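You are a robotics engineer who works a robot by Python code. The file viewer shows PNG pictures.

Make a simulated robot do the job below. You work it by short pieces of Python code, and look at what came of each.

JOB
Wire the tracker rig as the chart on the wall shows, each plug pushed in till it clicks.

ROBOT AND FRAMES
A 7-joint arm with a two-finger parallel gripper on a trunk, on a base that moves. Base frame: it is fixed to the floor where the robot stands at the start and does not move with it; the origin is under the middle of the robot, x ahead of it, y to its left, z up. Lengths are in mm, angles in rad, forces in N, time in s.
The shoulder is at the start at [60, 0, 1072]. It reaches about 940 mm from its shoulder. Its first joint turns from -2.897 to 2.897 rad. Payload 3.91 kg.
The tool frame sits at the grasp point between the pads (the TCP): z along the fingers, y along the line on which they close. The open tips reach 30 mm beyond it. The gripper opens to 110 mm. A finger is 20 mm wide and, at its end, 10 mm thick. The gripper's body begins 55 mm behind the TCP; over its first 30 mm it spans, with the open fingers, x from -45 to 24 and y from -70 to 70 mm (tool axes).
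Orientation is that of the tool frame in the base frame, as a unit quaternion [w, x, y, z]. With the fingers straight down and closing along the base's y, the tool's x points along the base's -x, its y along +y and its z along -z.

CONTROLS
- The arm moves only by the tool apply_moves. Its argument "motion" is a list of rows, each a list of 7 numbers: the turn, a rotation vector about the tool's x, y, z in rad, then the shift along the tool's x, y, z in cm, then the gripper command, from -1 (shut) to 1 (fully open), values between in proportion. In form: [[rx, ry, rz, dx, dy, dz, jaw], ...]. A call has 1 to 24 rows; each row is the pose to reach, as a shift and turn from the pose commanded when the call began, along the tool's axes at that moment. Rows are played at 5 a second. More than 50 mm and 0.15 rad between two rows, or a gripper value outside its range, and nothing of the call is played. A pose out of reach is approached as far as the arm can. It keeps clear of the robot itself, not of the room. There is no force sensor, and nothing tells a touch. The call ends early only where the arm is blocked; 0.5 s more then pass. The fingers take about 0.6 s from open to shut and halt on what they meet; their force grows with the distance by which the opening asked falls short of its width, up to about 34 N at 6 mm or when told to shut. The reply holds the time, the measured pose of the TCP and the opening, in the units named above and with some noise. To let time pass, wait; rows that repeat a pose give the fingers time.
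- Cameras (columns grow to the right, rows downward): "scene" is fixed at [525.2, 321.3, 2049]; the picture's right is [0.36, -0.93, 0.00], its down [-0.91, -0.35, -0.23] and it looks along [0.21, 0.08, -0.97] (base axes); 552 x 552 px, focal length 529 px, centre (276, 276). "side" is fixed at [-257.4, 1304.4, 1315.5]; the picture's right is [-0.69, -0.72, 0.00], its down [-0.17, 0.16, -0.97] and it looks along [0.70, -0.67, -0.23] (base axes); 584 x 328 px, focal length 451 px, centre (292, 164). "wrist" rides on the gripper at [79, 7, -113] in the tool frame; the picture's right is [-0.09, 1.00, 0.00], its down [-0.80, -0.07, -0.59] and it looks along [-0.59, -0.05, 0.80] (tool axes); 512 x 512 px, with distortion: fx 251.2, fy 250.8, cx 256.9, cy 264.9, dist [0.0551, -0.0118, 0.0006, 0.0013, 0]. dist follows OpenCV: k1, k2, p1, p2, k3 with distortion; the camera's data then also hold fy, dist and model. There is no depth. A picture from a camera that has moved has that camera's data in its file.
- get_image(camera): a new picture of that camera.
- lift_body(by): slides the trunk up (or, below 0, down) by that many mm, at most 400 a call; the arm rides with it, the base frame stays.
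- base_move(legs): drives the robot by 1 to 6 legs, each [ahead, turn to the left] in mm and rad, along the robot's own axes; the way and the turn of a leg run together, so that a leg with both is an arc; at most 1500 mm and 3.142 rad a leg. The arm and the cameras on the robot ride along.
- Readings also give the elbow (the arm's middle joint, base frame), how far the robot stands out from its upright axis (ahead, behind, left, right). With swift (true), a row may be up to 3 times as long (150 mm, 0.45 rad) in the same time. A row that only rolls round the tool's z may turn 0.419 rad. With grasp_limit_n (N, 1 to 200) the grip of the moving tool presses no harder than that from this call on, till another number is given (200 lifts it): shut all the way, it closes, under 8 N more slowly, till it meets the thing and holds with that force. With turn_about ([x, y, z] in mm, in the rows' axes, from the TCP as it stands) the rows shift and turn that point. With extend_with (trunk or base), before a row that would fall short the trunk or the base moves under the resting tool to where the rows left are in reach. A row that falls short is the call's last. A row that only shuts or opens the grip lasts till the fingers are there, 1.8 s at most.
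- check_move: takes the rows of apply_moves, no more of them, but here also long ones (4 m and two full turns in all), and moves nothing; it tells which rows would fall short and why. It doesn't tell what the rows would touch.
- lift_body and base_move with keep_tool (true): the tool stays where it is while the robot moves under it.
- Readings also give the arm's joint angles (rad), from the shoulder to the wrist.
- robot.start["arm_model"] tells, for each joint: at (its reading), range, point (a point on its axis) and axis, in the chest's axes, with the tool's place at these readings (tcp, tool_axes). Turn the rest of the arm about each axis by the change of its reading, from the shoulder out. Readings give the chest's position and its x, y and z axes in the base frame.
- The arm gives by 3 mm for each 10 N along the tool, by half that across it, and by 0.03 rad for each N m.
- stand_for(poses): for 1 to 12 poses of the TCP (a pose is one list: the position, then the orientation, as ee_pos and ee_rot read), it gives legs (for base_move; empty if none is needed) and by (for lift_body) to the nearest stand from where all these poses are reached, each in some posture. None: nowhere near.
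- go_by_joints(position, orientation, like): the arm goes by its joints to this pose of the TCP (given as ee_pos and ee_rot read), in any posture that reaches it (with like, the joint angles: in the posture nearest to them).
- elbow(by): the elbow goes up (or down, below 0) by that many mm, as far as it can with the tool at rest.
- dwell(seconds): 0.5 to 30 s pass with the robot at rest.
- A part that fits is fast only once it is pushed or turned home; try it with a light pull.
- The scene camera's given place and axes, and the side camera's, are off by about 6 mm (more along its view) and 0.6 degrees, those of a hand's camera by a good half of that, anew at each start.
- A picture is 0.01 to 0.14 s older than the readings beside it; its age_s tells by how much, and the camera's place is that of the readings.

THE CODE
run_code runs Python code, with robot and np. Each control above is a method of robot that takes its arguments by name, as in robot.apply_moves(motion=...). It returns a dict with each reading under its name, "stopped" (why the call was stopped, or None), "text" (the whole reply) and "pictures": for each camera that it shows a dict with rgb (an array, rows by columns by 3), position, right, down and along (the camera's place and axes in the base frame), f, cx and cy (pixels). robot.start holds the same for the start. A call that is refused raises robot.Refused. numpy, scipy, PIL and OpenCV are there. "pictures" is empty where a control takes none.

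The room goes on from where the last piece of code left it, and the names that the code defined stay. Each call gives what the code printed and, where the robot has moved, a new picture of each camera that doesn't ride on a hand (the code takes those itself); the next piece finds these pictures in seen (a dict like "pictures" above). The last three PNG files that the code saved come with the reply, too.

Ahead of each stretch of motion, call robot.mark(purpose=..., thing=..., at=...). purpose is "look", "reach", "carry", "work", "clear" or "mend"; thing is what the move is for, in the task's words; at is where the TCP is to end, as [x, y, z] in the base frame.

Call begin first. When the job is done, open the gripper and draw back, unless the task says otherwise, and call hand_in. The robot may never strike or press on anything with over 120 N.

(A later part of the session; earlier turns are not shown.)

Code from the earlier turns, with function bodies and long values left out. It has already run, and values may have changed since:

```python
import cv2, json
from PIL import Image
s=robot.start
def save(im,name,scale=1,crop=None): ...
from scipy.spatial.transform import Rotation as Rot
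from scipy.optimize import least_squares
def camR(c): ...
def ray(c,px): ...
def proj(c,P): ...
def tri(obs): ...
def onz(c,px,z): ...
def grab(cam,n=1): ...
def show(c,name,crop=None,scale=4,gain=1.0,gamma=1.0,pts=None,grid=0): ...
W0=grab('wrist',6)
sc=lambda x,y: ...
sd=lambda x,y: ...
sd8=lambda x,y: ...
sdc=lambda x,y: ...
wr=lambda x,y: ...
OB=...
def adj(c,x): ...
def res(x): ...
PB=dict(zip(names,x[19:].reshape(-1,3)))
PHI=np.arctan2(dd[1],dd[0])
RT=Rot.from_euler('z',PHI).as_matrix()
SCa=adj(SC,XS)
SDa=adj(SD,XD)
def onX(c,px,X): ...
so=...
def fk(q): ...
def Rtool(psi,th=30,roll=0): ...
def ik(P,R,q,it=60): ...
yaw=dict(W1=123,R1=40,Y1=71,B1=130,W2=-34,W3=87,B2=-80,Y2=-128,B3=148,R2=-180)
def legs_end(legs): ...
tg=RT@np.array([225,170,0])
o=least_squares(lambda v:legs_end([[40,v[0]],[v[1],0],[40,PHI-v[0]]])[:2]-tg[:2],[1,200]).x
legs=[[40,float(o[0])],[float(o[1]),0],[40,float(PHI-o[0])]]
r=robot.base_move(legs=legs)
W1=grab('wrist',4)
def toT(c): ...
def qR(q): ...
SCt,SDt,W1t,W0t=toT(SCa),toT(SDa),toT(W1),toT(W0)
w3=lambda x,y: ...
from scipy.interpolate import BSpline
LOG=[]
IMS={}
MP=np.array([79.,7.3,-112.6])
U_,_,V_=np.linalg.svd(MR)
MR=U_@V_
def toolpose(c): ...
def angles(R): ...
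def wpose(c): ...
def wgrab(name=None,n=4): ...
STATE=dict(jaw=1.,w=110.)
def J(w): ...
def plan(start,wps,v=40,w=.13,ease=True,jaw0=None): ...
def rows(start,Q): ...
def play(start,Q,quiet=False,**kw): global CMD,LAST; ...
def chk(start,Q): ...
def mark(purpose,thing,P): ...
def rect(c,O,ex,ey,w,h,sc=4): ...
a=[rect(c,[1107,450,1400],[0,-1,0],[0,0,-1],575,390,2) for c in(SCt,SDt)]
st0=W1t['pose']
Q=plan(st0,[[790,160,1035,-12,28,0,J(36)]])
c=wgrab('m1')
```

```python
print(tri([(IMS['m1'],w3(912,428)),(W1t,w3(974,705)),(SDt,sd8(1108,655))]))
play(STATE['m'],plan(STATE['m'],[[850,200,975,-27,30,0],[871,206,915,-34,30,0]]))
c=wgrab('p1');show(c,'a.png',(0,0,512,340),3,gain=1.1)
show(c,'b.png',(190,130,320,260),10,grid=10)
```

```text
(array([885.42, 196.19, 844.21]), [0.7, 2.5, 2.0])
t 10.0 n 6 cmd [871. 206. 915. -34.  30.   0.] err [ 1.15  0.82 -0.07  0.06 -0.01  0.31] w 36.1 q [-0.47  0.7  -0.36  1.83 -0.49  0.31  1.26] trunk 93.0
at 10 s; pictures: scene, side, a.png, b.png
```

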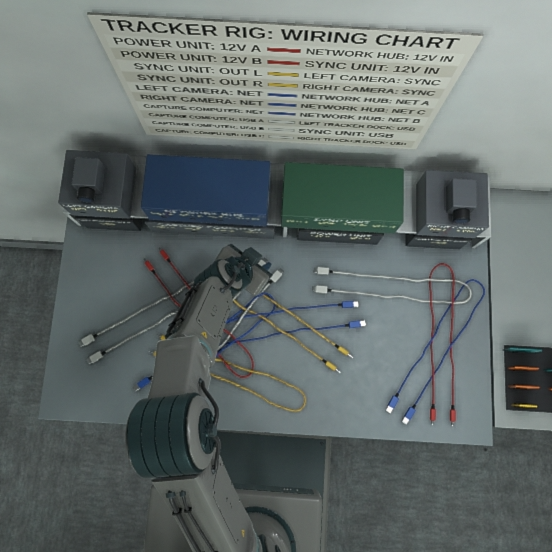

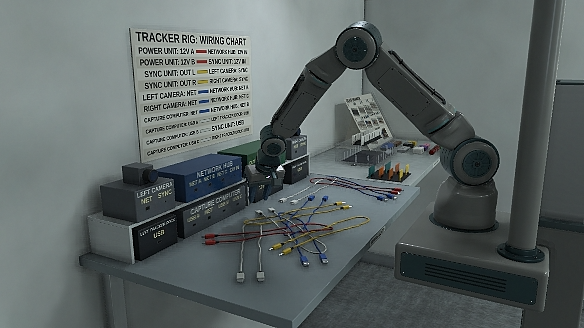

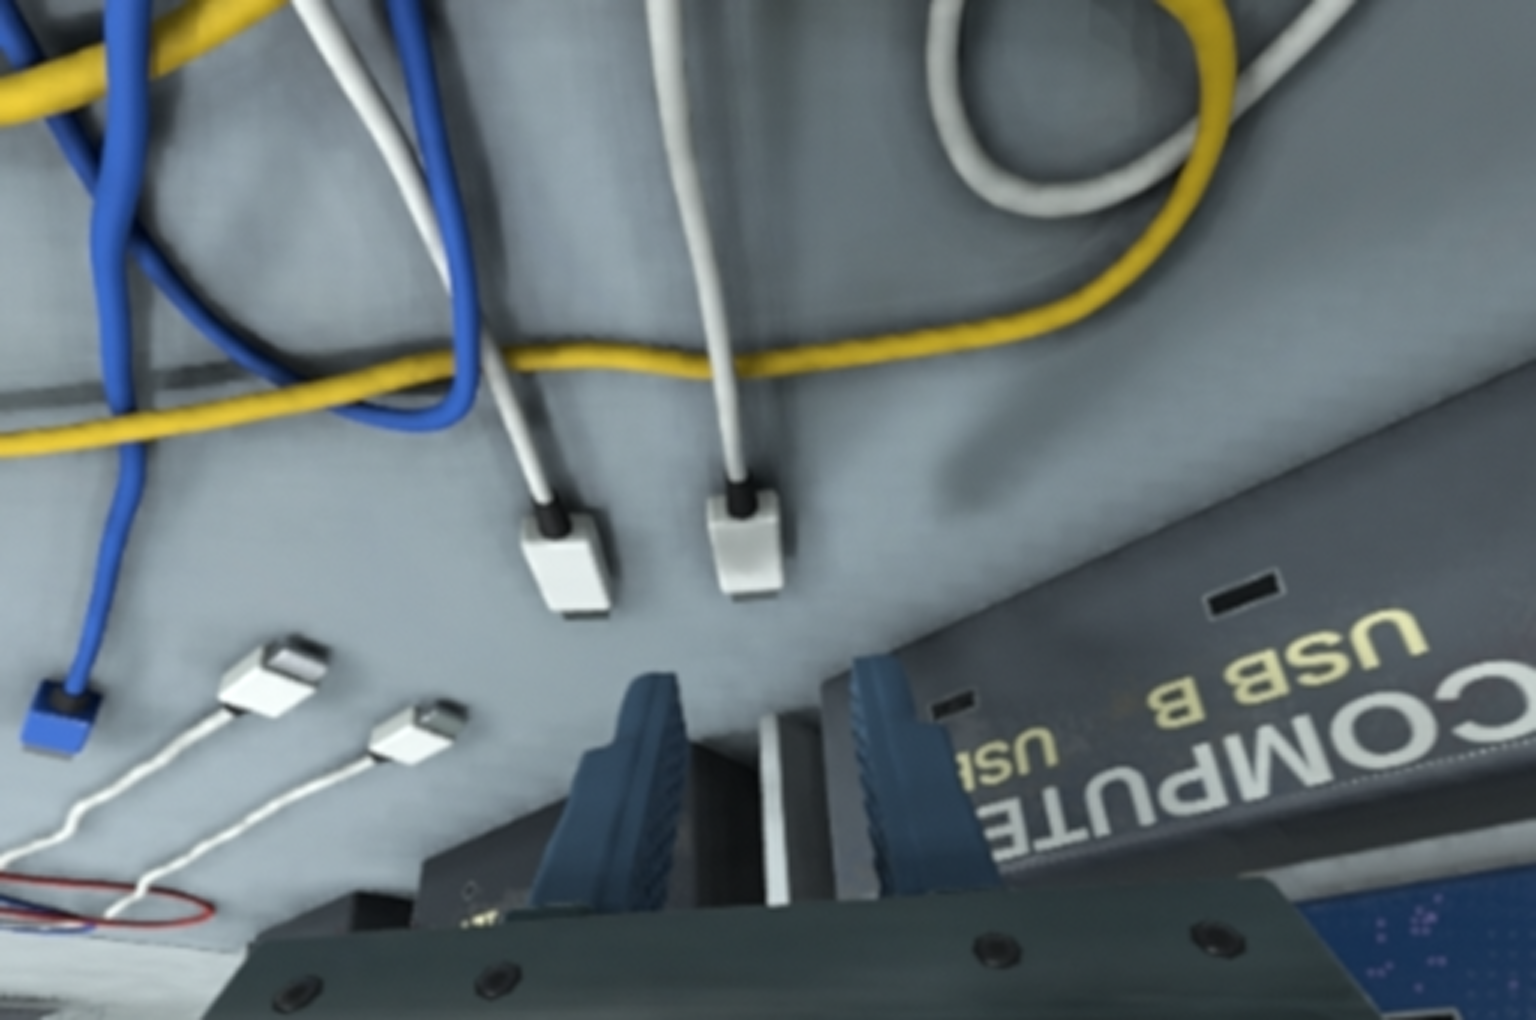

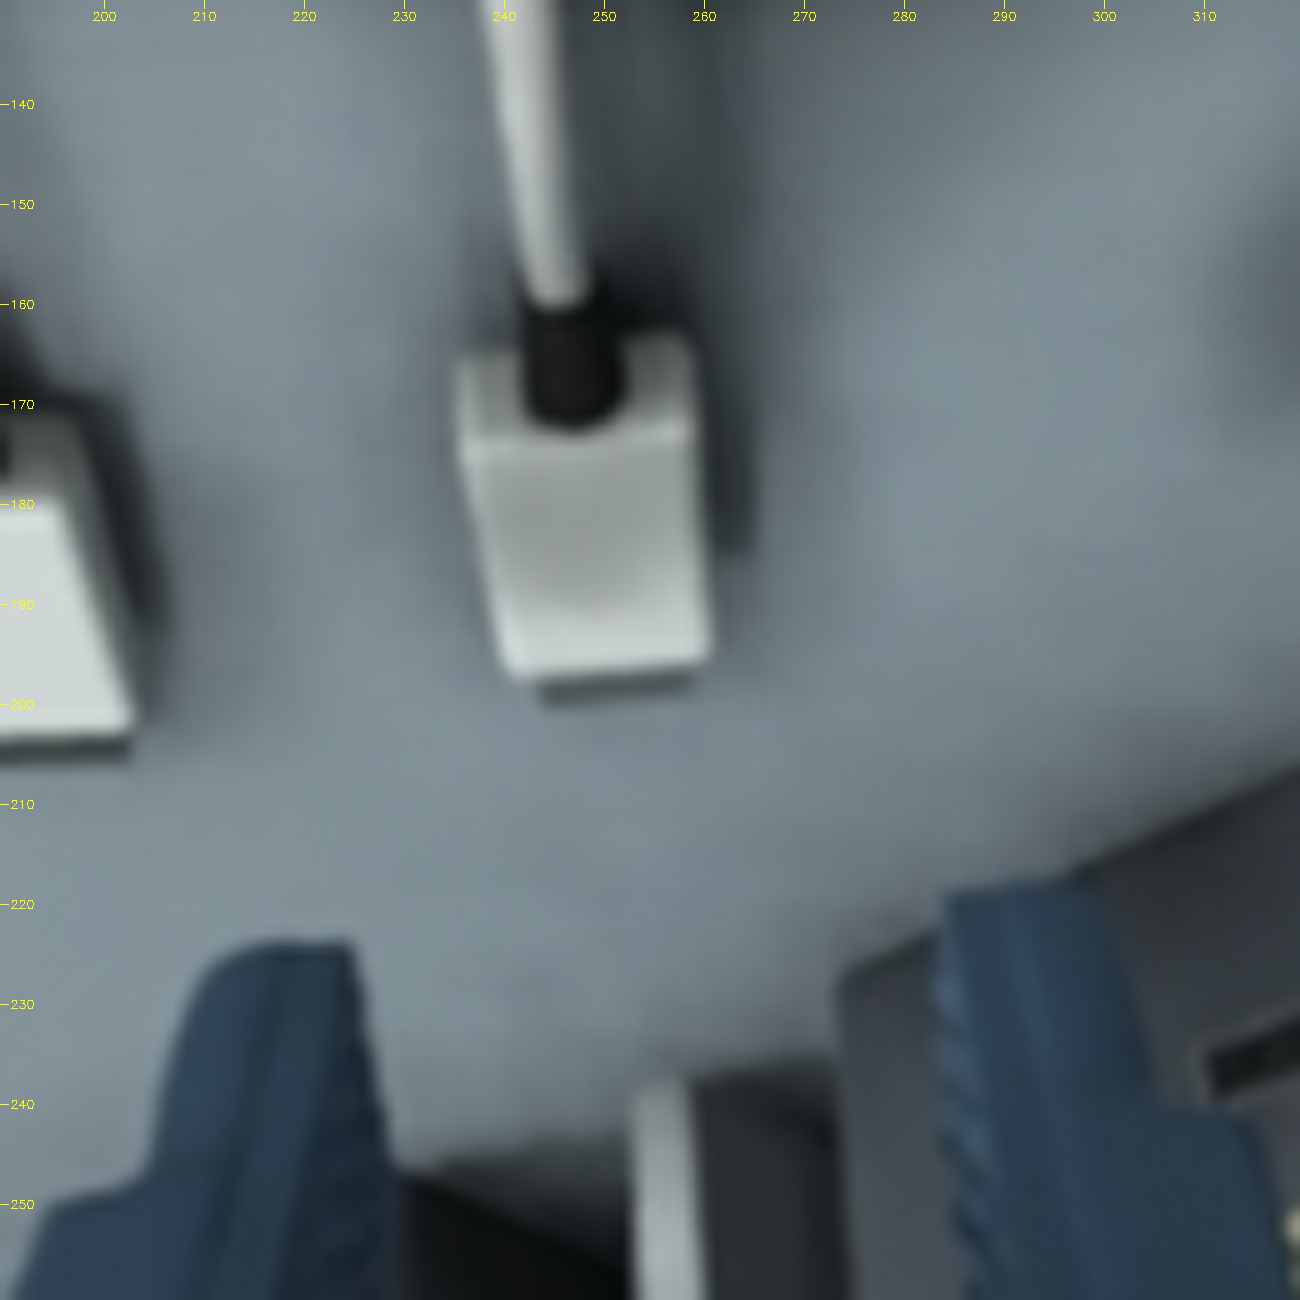

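```python
DM=np.zeros(6)   # mount correction: shift in tool axes, rotvec in camera axes
def cal(c,dm=None,dp=None):
    dm=DM if dm is None else dm
    tp,tR=c['tp'],c['tR']
    if dp is not None: tp=tp+dp[:3];tR=Rot.from_rotvec(dp[3:]).as_matrix()@tR
    d=dict(c);d['position']=tp+tR@(MP+dm[:3]);R=tR@MR@Rot.from_rotvec(dm[3:]).as_matrix();d['right'],d['down'],d['along']=R.T
    return d
def toolcam(dm=None): return cal(dict(W1t,tp=np.zeros(3),tR=np.eye(3)),dm)
def boxpts(x,y,z): return np.array([[a,b,c] for a in x for b in y for c in z],float)
def gmask(w,mg=1.5,held=False):
    m=np.ones((512,512),np.uint8);tc=toolcam()
    B=[]
    for sg in(1,-1):
        B+=[boxpts((-10-mg,10+mg),(sg*(w/2-mg),sg*(w/2+10+mg)),(-55,30+mg)),boxpts((-10-mg,10+mg),(sg*(w/2-mg),sg*(w/2+17+mg)),(-55,3+mg))]
    if held: B.append(boxpts((-35,30),(-w/2-2,w/2+2),(-10,60)))
    for b in B: cv2.fillConvexPoly(m,cv2.convexHull(proj(tc,b).astype(np.float32)).astype(np.int32),0)
    cv2.fillConvexPoly(m,np.array([[78,308],[445,287],[512,380],[512,512],[0,512],[0,400]],np.int32),0)
    if w>80: m[285:]=0
    m[:2]=0;m[:,:2]=0;m[:,-2:]=0
    return m
def rectm(c,O,ex,ey,w,h,sc=4):
    gx,gy=np.meshgrid(np.arange(int(w*sc))/sc,np.arange(int(h*sc))/sc)
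    P=np.array(O,float)+gx[...,None]*np.array(ex,float)+gy[...,None]*np.array(ey,float)
    px=proj(c,P).astype(np.float32);q=(P-c['position'])@camR(c);ok=(q[...,2]>0.55*np.linalg.norm(q,axis=-1))
    if 'mask' not in c: c['mask']=gmask(c['w'],held=c.get('held',False))
    return cv2.remap(c['f32'],px[...,0],px[...,1],cv2.INTER_CUBIC),cv2.remap(c['mask'],px[...,0],px[...,1],cv2.INTER_NEAREST)*ok
XP=952.
a=[]
for k in['W1','m1','p1']:
    im,m=rectm(cal(IMS[k]),[XP,480,1020],[0,-1,0],[0,0,-1],780,190,2);a.append(im*(.4+.6*m[...,None]))
show(np.vstack(a),'a.png',scale=1,gain=1.3,gamma=.8)
show(IMS['m1'],'b.png',(245,105,335,165),14,grid=5)
show(IMS['p1'],'c.png',(60,150,210,270),10,grid=5)
```

```text
at 10 s; pictures: a.png, b.png, c.png
```

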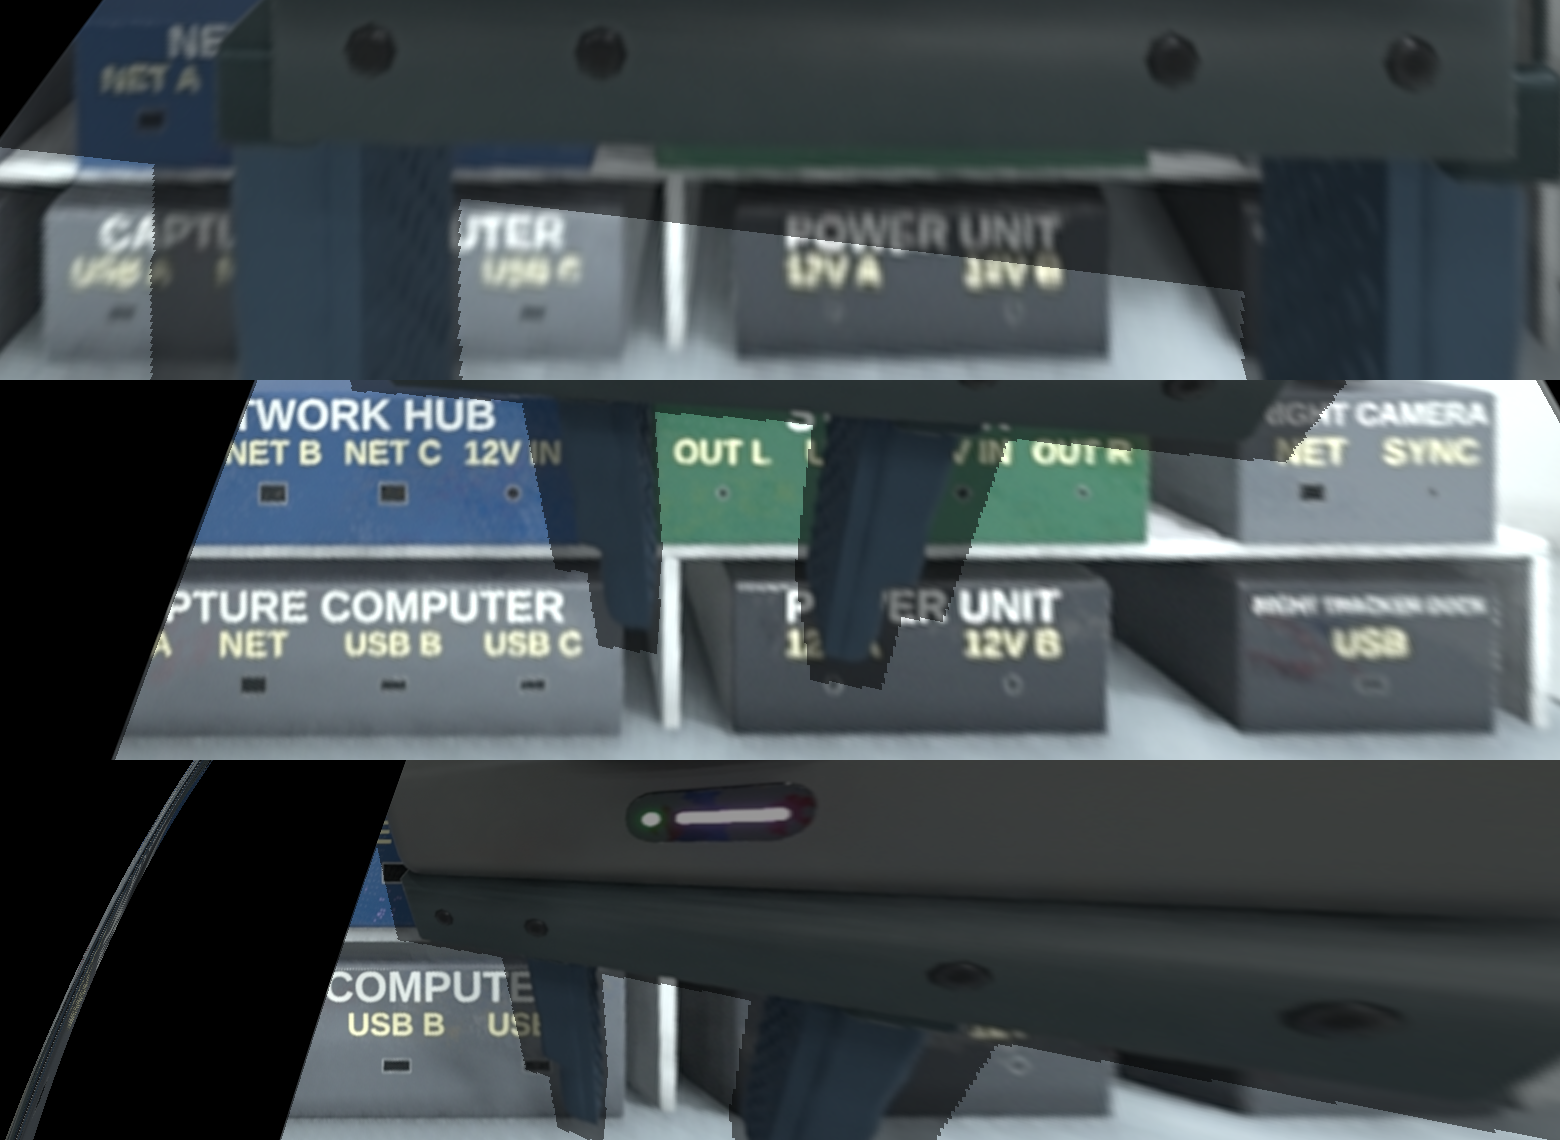

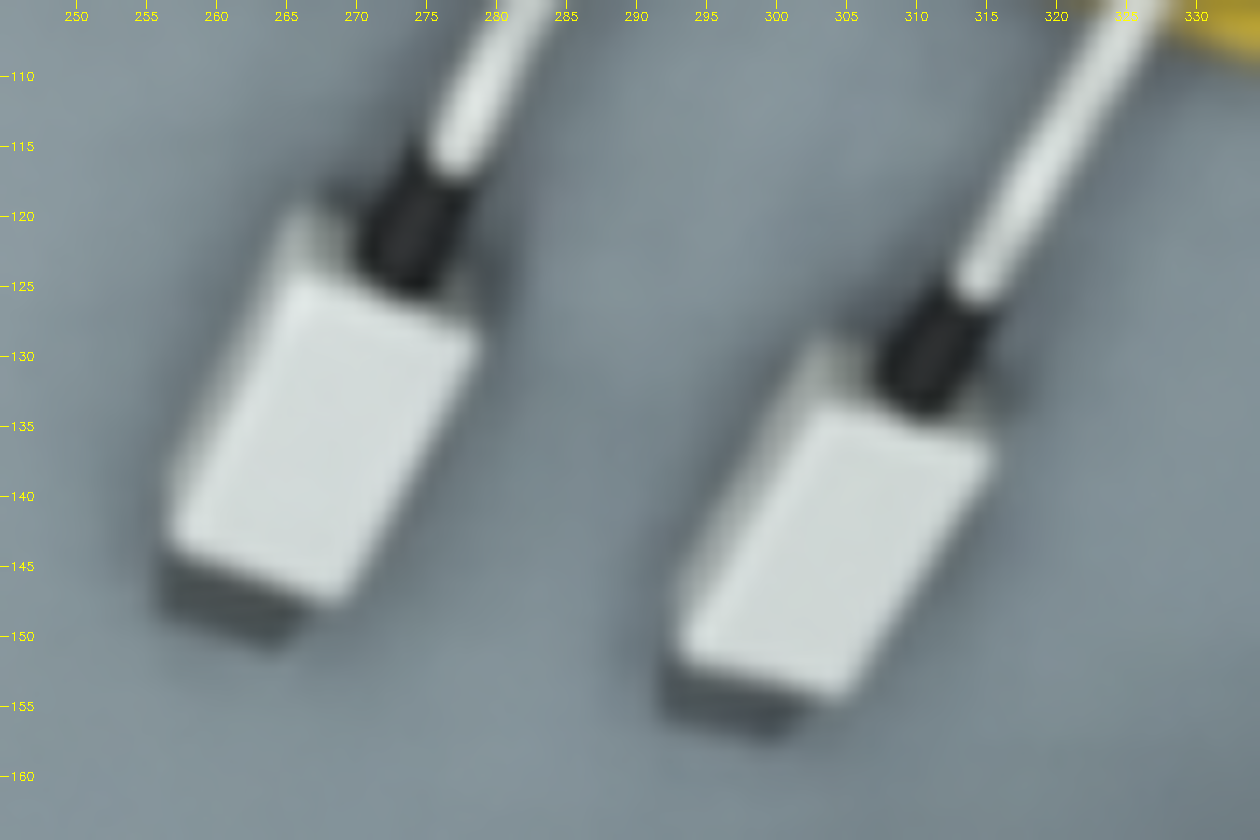

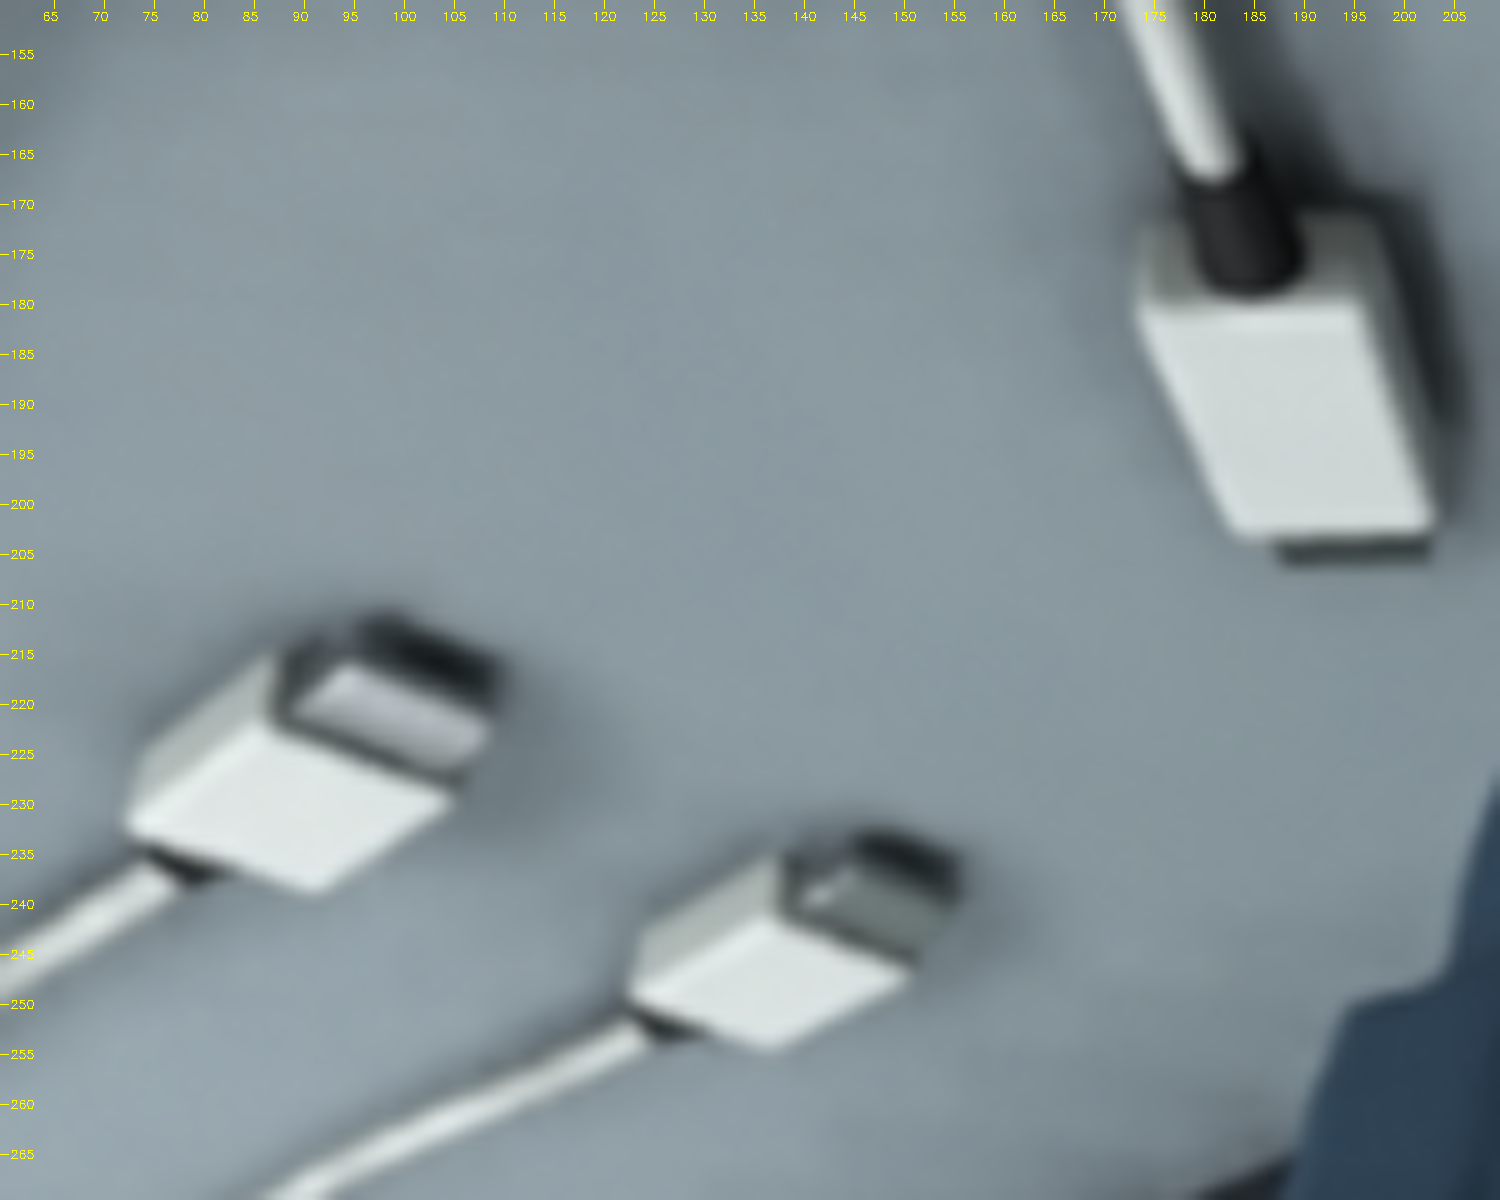

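```python
from scipy.ndimage import map_coordinates,gaussian_filter
def edge_pts(c,a,b,rng=2.,f0=.2,f1=.8,sign=0,ch=None,n=None):
    a=np.array(a,float);b=np.array(b,float);L=np.linalg.norm(b-a);t=(b-a)/L;nn=np.array([-t[1],t[0]])
    n=n or max(3,int(L*(f1-f0)/1.5));ss=np.arange(-rng-.6,rng+.61,.1);out=[]
    if 'spl' not in c:
        from scipy.ndimage import spline_filter
        c['spl']=[spline_filter(c['f32'][...,i],3) for i in range(3)]
    for f in np.linspace(f0,f1,n):
        p=a+f*(b-a);pr=0
        for dt in(-.6,0,.6):
            q=p+dt*t+ss[:,None]*nn
            pr=pr+np.stack([map_coordinates(c['spl'][i],[q[:,1],q[:,0]],order=3,prefilter=False) for i in range(3)],1)/3
        g=(pr[12:]-pr[:-12])/1.2;s2=ss[6:-6]
        if ch is not None: gm=g@np.array(ch,float);gm=gm*sign if sign else np.abs(gm)
        else: gm=g.mean(1)*sign if sign else np.linalg.norm(g,axis=1)/1.73
        i=int(np.argmax(gm))
        if 0<i<len(gm)-1 and gm[i]>3: out.append(np.r_[p+s2[i]*nn,gm[i]])
    return np.array(out).reshape(-1,3)
def fitline(p):
    m=p[:,:2].mean(0);d=np.linalg.svd(p[:,:2]-m)[2][0];n=np.array([-d[1],d[0]]);return np.r_[n,-n@m]
def quad(c,Q,rng=2.,bright=True):
    Q=np.array(Q,float)
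    for it in range(2):
        cen=Q.mean(0);L=[]
        for i in range(4):
            a,b=Q[i],Q[(i+1)%4];t=b-a;sg=np.sign(np.array([-t[1],t[0]])@(cen-a))*(1 if bright else -1)
            L.append(fitline(edge_pts(c,a,b,rng if it==0 else 1.,.15,.85,sign=sg,n=9)))
        X=np.array([np.cross(L[i-1],L[i]) for i in range(4)]);Q=X[:,:2]/X[:,2:]
    return Q
def topc(x,y,psi,z,L,W):
    d=np.array([np.cos(np.radians(psi)),np.sin(np.radians(psi)),0]);l=np.array([-d[1],d[0],0])
    return np.array([np.array([x,y,z])+a*L/2*d+b*W/2*l for a,b in((-1,-1),(-1,1),(1,1),(1,-1))])
# corners: rear-right, rear-left, front-left, front-right
init={('p1','W2a'):[(236,174),(259,172.5),(260.5,196),(240.5,197.5)],('p1','W2b'):[(173,180.5),(195.5,180),(203.3,203),(183,203.3)],
('p1','W3b'):[(91,239.3),(72,232.3),(85,221.5),(105.5,229.5)],('p1','W3a'):[(136.5,255),(122,249),(136.5,241),(151,247)],
('m1','W2a'):[(302.7,133),(316,136.5),(304.7,155),(292.5,151.7)],('m1','W2b'):[(265.5,124),(279.3,128.7),(269,148.2),(256,143.6)],
('W1','W3b'):[(243.3,225.5),(242.3,216.7),(255.8,215.7),(256.6,224.6)],('W1','W3a'):[(245.3,244.7),(244.3,236.5),(257.3,235.7),(258.2,244)],
('W1','W2b'):[(306.5,219.7),(313.4,224.2),(304.5,234.3),(297.8,230)],('W1','W2a'):[(325.3,228.4),(332.1,232.5),(323,242.5),(316.5,238.4)],
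('m1','W3b'):[(167.7,153),(156,140.5),(177,135),(185.5,147.5)],('m1','W3a'):[(182.5,180.3),(176.5,170.5),(195.5,165.8),(201.5,175.5)]}
QD={k:quad(IMS[k[0]],v) for k,v in init.items()}
for k in QD: print(k,np.abs(QD[k]-init[k]).max().round(2),end='; ')
show(IMS['m1'],'a.png',(145,110,330,190),8,pts=[np.vstack([QD[k],QD[k][:1]]) for k in QD if k[0]=='m1'])
# panel patches
def patch(c,Y,Z,w,h,sc=4): 
    im,m=rectm(c,[XP,Y+w/2,Z+h/2],[0,-1,0],[0,0,-1],w+1/sc,h+1/sc,sc);return im.mean(2),m
def match(cA,cB,Y,Z,w,h,mg=4,sc=4):
    a,ma=patch(cA,Y,Z,w,h,sc);b,mb=patch(cB,Y,Z,w+2*mg,h+2*mg,sc)
    if ma.min()<1 or mb[mg*sc:-mg*sc,mg*sc:-mg*sc].min()<1: return None
    R=cv2.matchTemplate(b.astype(np.float32),a.astype(np.float32),cv2.TM_CCOEFF_NORMED);j,i=np.unravel_index(R.argmax(),R.shape)
    if R.max()<.7 or min(i,j)==0 or i==R.shape[1]-1 or j==R.shape[0]-1: return None
    di=.5*(R[j,i-1]-R[j,i+1])/(R[j,i-1]-2*R[j,i]+R[j,i+1]);dj=.5*(R[j-1,i]-R[j+1,i])/(R[j-1,i]-2*R[j,i]+R[j+1,i])
    return np.array([XP,Y-((i+di)/sc-mg),Z-((j+dj)/sc-mg)]),R.max()
IMS['W1']['mask']=gmask(70);IMS['W1']['mask'][:]=1
for poly in([(345,205),(400,230),(450,285),(512,330),(512,512),(0,512),(60,315),(150,225),(180,225),(180,260),(152,305),(372,290),(336,240)],): cv2.fillPoly(IMS['W1']['mask'],[np.array(poly,np.int32)],0)
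for Y,Z in[(284,888),(284,868),(295,906),(265,906),(215,888),(214,868),(215,906),(-26,888),(-26,868),(-30,906),(50,888),(75,888)]:
    print(Y,Z,[match(cal(IMS['m1']),cal(IMS[k]),Y,Z,26,14) for k in('W1','p1')])
print(IMS['p1']['pose'],[ (l[0],(l[2]).round(1)) for l in LOG])
for l in LOG: R=RT.T@qR(l[1]);print(R.T@(l[2]-RT.T@np.array(l[0])),Rot.from_matrix(MR.T@R.T@l[3]).as_rotvec()*1000)
```

```text
('p1', 'W2a') 1.54; ('p1', 'W2b') 0.61; ('p1', 'W3b') 1.57; ('p1', 'W3a') 0.85; ('m1', 'W2a') 0.69; ('m1', 'W2b') 0.81; ('W1', 'W3b') 0.97; ('W1', 'W3a') 1.28; ('W1', 'W2b') 0.3; ('W1', 'W2a') 0.72; ('m1', 'W3b') 3.96; ('m1', 'W3a') 0.94; 284 888 [None, (array([952.  , 282.63, 887.67]), np.float32(0.8894794))]
284 868 [None, (array([952.  , 282.38, 867.82]), np.float32(0.9066333))]
295 906 [None, (array([952.  , 293.55, 905.87]), np.float32(0.9533645))]
265 906 [None, (array([952.  , 263.45, 905.8 ]), np.float32(0.9423825))]
215 888 [(array([952.  , 215.24, 884.19]), np.float32(0.84155715)), None]
214 868 [None, None]
215 906 [(array([952.  , 215.27, 903.09]), np.float32(0.81699723)), None]
-26 888 [(array([952.  , -26.37, 885.08]), np.float32(0.9035338)), None]
-26 868 [(array([952.  , -26.54, 864.64]), np.float32(0.89217323)), None]
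-30 906 [(array([952.  , -30.35, 903.09]), np.float32(0.9480917)), None]
50 888 [None, None]
75 888 [None, None]
[872.15 206.82 914.93 -33.94  29.99   0.31] [([704.2, 391.3, 1034.3], array([ 672.7,  192.8, 1097.8])), ([768.4, 461.5, 913.8], array([772.6, 282.2, 973. ]))]
[  77.8     8.6  -113.13] [2.4  0.28 0.1 ]
[  78.41    7.96 -114.25] [ 4.76 -0.94 -0.63]
at 10 s; pictures: a.png
```

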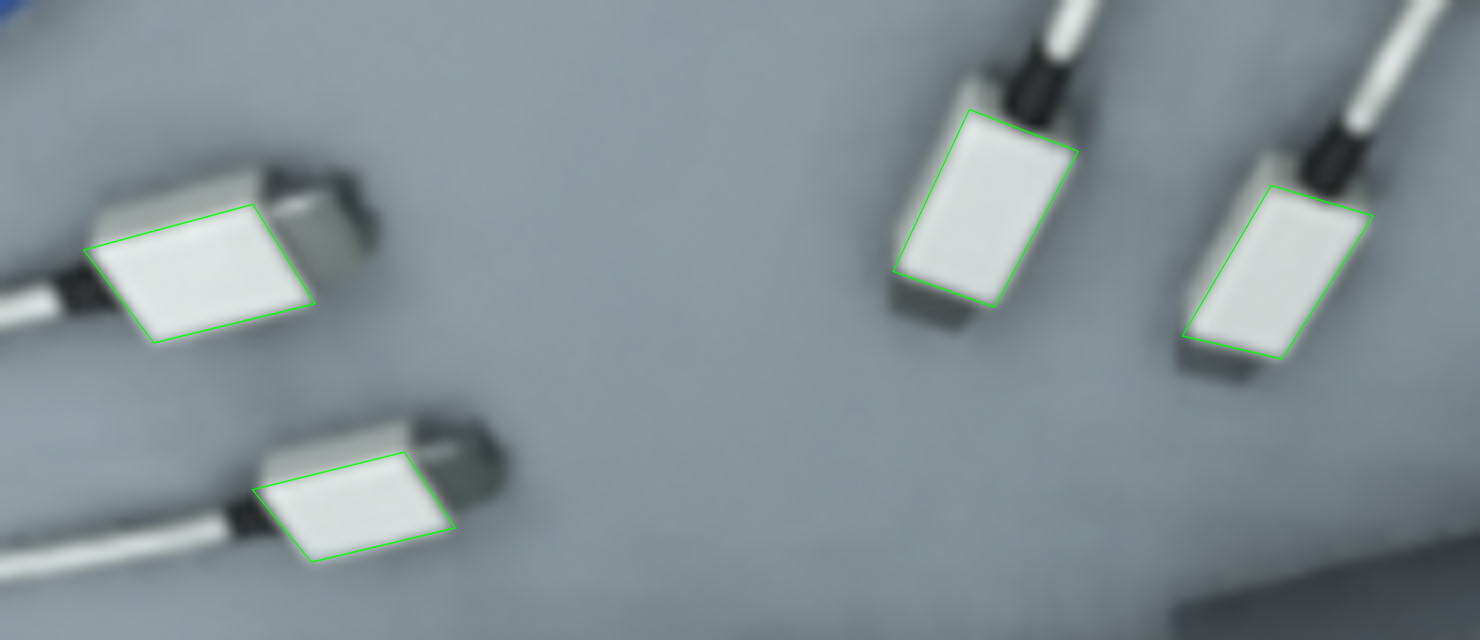

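```python
PAN={}  # panel features: name -> {view: px}
def addpan(ref,views,lst,w=26,h=14):
    cA=cal(IMS[ref])
    for Y,Z in lst:
        key=(ref,Y,Z)
        for k in views:
            cB=cal(IMS[k]);m=match(cA,cB,Y,Z,w,h)
            if m is not None:
                PAN.setdefault(key,{ref:proj(cA,[XP,Y,Z])})[k]=proj(cB,m[0])
addpan('m1',['W1','p1'],[(284,888),(284,868),(295,906),(265,906),(235,906),(215,888),(215,906),(-26,888),(-26,868),(-30,906),(0,906)])
FING=[(36.1,-1,(225,223.7)),(36.1,1,(283.7,218.6)),(110.1,-1,(167.4,228.6)),(110.1,1,(343.3,213.8))]
def BA(views,sp=.3,sr=.0007,verbose=True):
    pk=[k for k in PAN if sum(v in views for v in PAN[k])>1];pl=sorted({k[1] for k in QD});nv=len(views)
    x0=np.r_[DM,XP,0,848,28,18,np.zeros(6*nv),np.ravel([k[1:] for k in pk]),np.ravel([[*(RT.T@PB[k])[:2],yaw[k[:2]]] for k in pl])]
    def f(x,det=False):
        dm=x[:6];C={v:cal(IMS[v],dm,x[11+6*i:17+6*i]) for i,v in enumerate(views)};o=11+6*nv;r=[];D={}
        for i,k in enumerate(pk):
            Y,Z=x[o+2*i:o+2*i+2]
            for v,px in PAN[k].items():
                if v in C: e=proj(C[v],[x[6]+x[7]*(Y-170)/1000,Y,Z])-px;r+=list(e/.15);D[k,v]=e
        o+=2*len(pk)
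        for (v,k),Q in QD.items():
            if v in C:
                i=pl.index(k);e=(proj(C[v],topc(*x[o+3*i:o+3*i+3],*x[8:11]))-Q);r+=list(e.mean(0)/.2)+list(e.ravel()/.8);D[k,v]=e.mean(0)
        tc=toolcam(dm)
        for w,sg,px in FING: e=proj(tc,[10,sg*w/2,30])-px;r+=list(e/[.3,1.]);D[w,sg]=e
        r+=list(dm[:3]/3)+list(dm[3:]/.006)+[x[7]/3]
        for i in range(nv): r+=list(x[11+6*i:14+6*i]/sp)+list(x[14+6*i:17+6*i]/sr)
        return D if det else np.array(r)
    o=least_squares(f,x0,loss='soft_l1',x_scale='jac');x=o.x;sd_=np.sqrt(np.diag(np.linalg.pinv(o.jac.T@o.jac)))
    print('cost',o.cost,len(o.fun),'dm',x[:6]*[1,1,1,1e3,1e3,1e3],'+-',sd_[:6]*[1,1,1,1e3,1e3,1e3]);print('XP,slope,ztop,L,W',x[6:11],'+-',sd_[6:11])
    if verbose:
        for i,v in enumerate(views): print(v,x[11+6*i:17+6*i]*[1,1,1,1e3,1e3,1e3])
        print(dict(zip(pl,x[-3*len(pl):].reshape(-1,3))))
        print({k:np.round(v,2).tolist() for k,v in f(x,True).items()})
    return x
x=BA(['W1','m1','p1'],.05,.0002);x=BA(['W1','m1','p1'],1.,.002,False)
```

```text
cost 24.810917248328806 193 dm [ 3.93  0.78 -1.95 -4.17  1.76 -4.01] +- [0.42 0.48 0.61 1.13 0.99 1.24]
XP,slope,ztop,L,W [948.78  -1.86 849.49  25.68  15.93] +- [0.53 1.76 0.46 0.35 0.27]
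W1 [ 0.02  0.01  0.01  0.07 -0.13 -0.  ]
m1 [-0.03 -0.03 -0.03 -0.11  0.18 -0.06]
p1 [ 0.01  0.01  0.02  0.05 -0.04  0.03]
{'W2a': array([881.24, 197.22, -34.94]), 'W2b': array([858.22, 159.83, -38.65]), 'W3a': array([877.88,  51.53,  88.15]), 'W3b': array([834.22,  53.13,  88.01])}
{(('m1', 284, 888), 'm1'): [0.0, -0.15], (('m1', 284, 888), 'p1'): [0.0, 0.05], (('m1', 284, 868), 'm1'): [-0.15, 0.0], (('m1', 284, 868), 'p1'): [0.06, -0.0], (('m1', 295, 906), 'm1'): [-0.07, -0.04], (('m1', 295, 906), 'p1'): [0.03, 0.02], (('m1', 265, 906), 'm1'): [-0.06, -0.07], (('m1', 265, 906), 'p1'): [0.03, 0.03], (('m1', 235, 906), 'm1'): [0.03, 0.0], (('m1', 235, 906), 'W1'): [-0.05, 0.0], (('m1', 215, 888), 'm1'): [-0.02, -0.05], (('m1', 215, 888), 'W1'): [0.02, 0.14], (('m1', 215, 906), 'm1'): [0.04, 0.04], (('m1', 215, 906), 'W1'): [-0.05, -0.07], (('m1', -26, 888), 'm1'): [-0.0, 0.02], (('m1', -26, 888), 'W1'): [0.01, -0.04], (('m1', -26, 868), 'm1'): [-0.03, -0.01], (('m1', -26, 868), 'W1'): [0.03, 0.03], (('m1', -30, 906), 'm1'): [0.0, 0.01], (('m1', -30, 906), 'W1'): [0.0, -0.02], ('W2a', 'p1'): [-0.07, 0.06], ('W2b', 'p1'): [-0.07, -0.01], ('W3b', 'p1'): [0.07, -0.04], ('W3a', 'p1'): [0.09, -0.03], ('W2a', 'm1'): [0.02, -0.07], ('W2b', 'm1'): [-0.0, 0.02], ('W3b', 'W1'): [0.07, 0.1], ('W3a', 'W1'): [-0.0, 0.05], ('W2b', 'W1'): [0.15, 0.22], ('W2a', 'W1'): [0.2, 0.26], ('W3b', 'm1'): [-0.13, -0.07], ('W3a', 'm1'): [-0.1, -0.11], (36.1, -1): [1.11, -0.45], (36.1, 1): [-0.91, 0.33], (110.1, -1): [1.61, -1.21], (110.1, 1): [-0.41, 0.3]}
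cost 11.83785460580268 193 dm [ 3.11  0.89 -0.06 -4.3   1.88  0.77] +- [0.56 0.5  0.48 3.23 2.87 2.66]
XP,slope,ztop,L,W [950.58   1.04 847.99  25.68  15.96] +- [1.4  2.68 1.31 0.37 0.28]
at 10 s; pictures: none, as the robot has not moved
```

```python
def fcorner(c,p,sg):
    p=np.array(p,float);tc=toolcam();w=c['w']
    a=proj(tc,[10,sg*w/2,30]);b=proj(tc,[10,sg*(w/2+6),30])
    e=edge_pts(c,p+(b-a)*.2,p+(b-a)*.9,1.5,0,1);return e[:,:2].mean(0)
for k,p_,sg in(('p1',(225,223.7),-1),('p1',(283.7,218.6),1),('W1',(167.4,228.6),-1),('W1',(343.3,213.8),1)): print(fcorner(IMS[k],p_,sg))
a=show(IMS['W1'],None,(140,205,190,265),12,grid=5,gain=1.3);b=show(IMS['W1'],None,(330,205,380,265),12,grid=5,gain=1.3)
Image.fromarray(np.hstack([a,b])).save('a.png')
DM=x[:6].copy();XP=x[6]
c=cal(IMS['p1'])
e=edge_pts(c,(320,206),(500,126),3.,0,1,sign=-1,n=8);print(np.array([ (lambda o,d:o+d*(XP-o[0])/d[0])(*ray(c,q[:2])) for q in e]))
P=np.array([onz(c,q,x[8]) for q in QD['p1','W2a']]);print(P)
for H in(8,9,10,11,12): print(H,proj(c,P[:2]-[0,0,H]).ravel())
print(edge_pts(c,(237,165.3),(241,165),2,0,1,sign=1),edge_pts(c,(253,163),(258,162.7),2,0,1,sign=1))
```

```text
[219.73 223.74]
[289.09 218.02]
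[165.48 228.34]
[348.91 212.73]
[[950.58 220.59 840.62]
 [950.58 242.94 840.45]
 [950.58 262.68 840.61]
 [950.58 280.17 840.49]
 [950.58 295.79 840.39]
 [950.58 309.83 840.22]
 [950.58 322.54 840.3 ]
 [950.58 334.12 840.21]]
[[868.37 196.94 847.99]
 [877.08 210.36 847.99]
 [897.77 195.67 847.99]
 [888.87 183.06 847.99]]
8 [234.93 164.33 258.37 161.72]
9 [234.9  163.2  258.3  160.59]
10 [234.88 162.07 258.22 159.46]
11 [234.85 160.95 258.14 158.34]
12 [234.83 159.83 258.07 157.22]
[[237.01 165.4   16.11]
 [238.98 164.85  16.73]
 [240.97 164.6   14.17]] [[253.01 163.2   22.29]
 [255.51 162.95  23.65]
 [258.05 163.6   14.81]]
at 10 s; pictures: a.png
```

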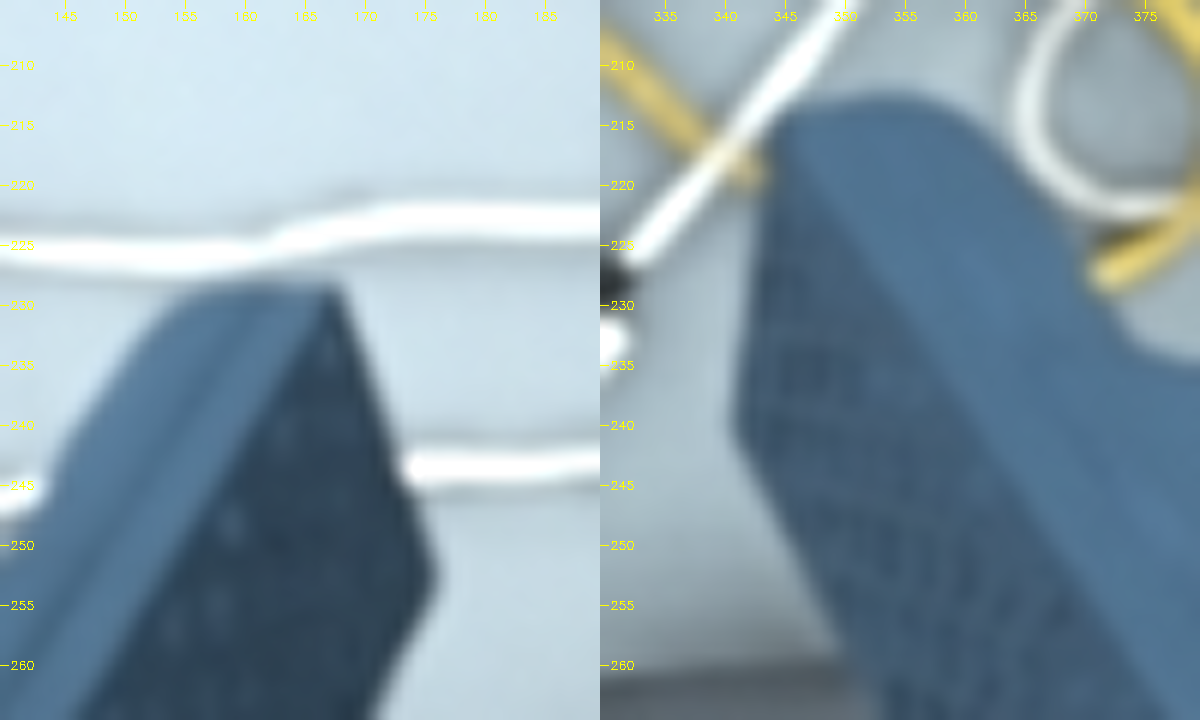

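```python
FING=[(36.1,-1,10,(225.1,223.6)),(36.1,1,10,(283.7,218.6)),(110.1,-1,10,(167.8,227.9)),(110.1,1,10,(343.6,213.3)),(110.1,-1,-10,(176,252.7)),(110.1,1,-10,(340.6,240.5))]
def BA(views,sp=.15,sr=.0004,verbose=True):
    pk=[k for k in PAN if sum(v in views for v in PAN[k])>1];pl=sorted({k[1] for k in QD});nv=len(views)
    x0=np.r_[DM,XP,0,848,26,16,0,0,np.zeros(6*nv),np.ravel([k[1:] for k in pk]),np.ravel([[*(RT.T@PB[k])[:2],yaw[k[:2]]] for k in pl])]
    def f(x,det=False):
        dm=x[:6];C={v:cal(IMS[v],dm,x[13+6*i:19+6*i]) for i,v in enumerate(views)};o=13+6*nv;r=[];D={}
        for i,k in enumerate(pk):
            Y,Z=x[o+2*i:o+2*i+2]
            for v,px in PAN[k].items():
                if v in C: e=proj(C[v],[x[6]+x[7]*(Y-170)/1000,Y,Z])-px;r+=list(e/.15);D[k,v]=e
        o+=2*len(pk)
        for (v,k),Q in QD.items():
            if v in C:
                i=pl.index(k);e=(proj(C[v],topc(*x[o+3*i:o+3*i+3],*x[8:11]))-Q);r+=list(e.mean(0)/.2)+list(e.ravel()/.8);D[k,v]=e.mean(0)
        tc=toolcam(dm)
        for w,sg,fx,px in FING: e=proj(tc,[fx*(1+x[12]/10),sg*(w/2+x[11]),30])-px;r+=list(e/[.3,.4]);D[w,sg,fx]=e
        r+=list(dm[:3]/3)+list(dm[3:]/.006)+[x[7]/3,x[11]/.5,x[12]/.5]
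        for i in range(nv): r+=list(x[13+6*i:16+6*i]/sp)+list(x[16+6*i:19+6*i]/sr)
        return D if det else np.array(r)
    o=least_squares(f,x0,loss='soft_l1',x_scale='jac');x=o.x;sd_=np.sqrt(np.diag(np.linalg.pinv(o.jac.T@o.jac)))
    print('cost',o.cost,len(o.fun),'dm',x[:6]*[1,1,1,1e3,1e3,1e3],'+-',sd_[:6]*[1,1,1,1e3,1e3,1e3]);print('XP,slope,ztop,L,W,fo',x[6:13],'+-',sd_[6:13])
    if verbose:
        for i,v in enumerate(views): print(v,x[13+6*i:19+6*i]*[1,1,1,1e3,1e3,1e3])
        print(dict(zip(pl,x[-3*len(pl):].reshape(-1,3))))
        print({k:np.round(v,2).tolist() for k,v in f(x,True).items() if np.abs(v).max()>.2})
    return x
x=BA(['W1','m1','p1'])
DM=x[:6].copy();XP=x[6]
c=cal(IMS['p1'])
e=edge_pts(c,(320,206),(500,126),3.,0,1,sign=-1,n=8);print(np.array([ (lambda o,d:o+d*(XP-o[0])/d[0])(*ray(c,q[:2])) for q in e])[:,2])
P=np.array([onz(c,q,x[8]) for q in QD['p1','W2a']]);print(P,P.mean(0))
```

```text
cost 14.47550015673899 199 dm [ 3.6   0.86 -2.2  -3.49  1.4  -0.79] +- [0.35 0.21 0.66 1.16 1.11 1.53]
XP,slope,ztop,L,W,fo [949.14  -0.27 849.45  25.68  15.96   0.74  -0.3 ] +- [0.55 1.97 0.4  0.35 0.27 0.2  0.14]
W1 [ 0.04  0.04  0.01  0.15 -0.11 -0.02]
m1 [-0.08 -0.26 -0.08 -0.25  0.16 -0.1 ]
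p1 [ 0.03  0.11  0.06  0.03 -0.04  0.08]
{'W2a': array([881.73, 197.26, -35.04]), 'W2b': array([858.52, 159.92, -38.77]), 'W3a': array([877.85,  51.7 ,  87.98]), 'W3b': array([834.18,  53.41,  87.88])}
{(36.1, -1, 10): [-0.27, -0.2], (110.1, 1, 10): [0.2, 0.39], (110.1, -1, -10): [0.34, -0.07], (110.1, 1, -10): [-0.4, -0.01]}
[841.97 841.78 841.92 841.78 841.67 841.49 841.55 841.45]
[[866.97 197.63 849.45]
 [875.66 211.08 849.45]
 [896.34 196.41 849.45]
 [887.46 183.77 849.45]] [881.61 197.22 849.45]
at 10 s; pictures: none, as the robot has not moved
```

```python
ZT=841.5
def dirv(psi): return np.array([np.cos(np.radians(psi)),np.sin(np.radians(psi)),0])
def gpose(x,y,psi,f=15,dz=1.2):
    d=dirv(psi);return np.array([x-f*d[0],y-f*d[1],ZT+31+dz,psi,30,0])
g=gpose(881.6,197.2,-35.0)
play(STATE['m'],plan(STATE['m'],[g],v=22))
c=wgrab('g1');show(c,'a.png',(0,0,512,340),3,gain=1.1)
cc=cal(c);show(c,'b.png',(200,180,310,290),11,grid=10,pts=[proj(cc,topc(881.6,197.2,-35,849.5,26,16))[[0,1,2,3,0]]])
```

```text
t 11.3 n 4 cmd [869.31 205.8  873.7  -35.    30.     0.  ] err [-2.66 -0.26  1.38  0.28  0.22 -0.02] w 36.1 q [-0.51  0.79 -0.41  1.84 -0.48  0.23  1.31] trunk 93.0
at 11 s; pictures: scene, side, a.png, b.png
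```

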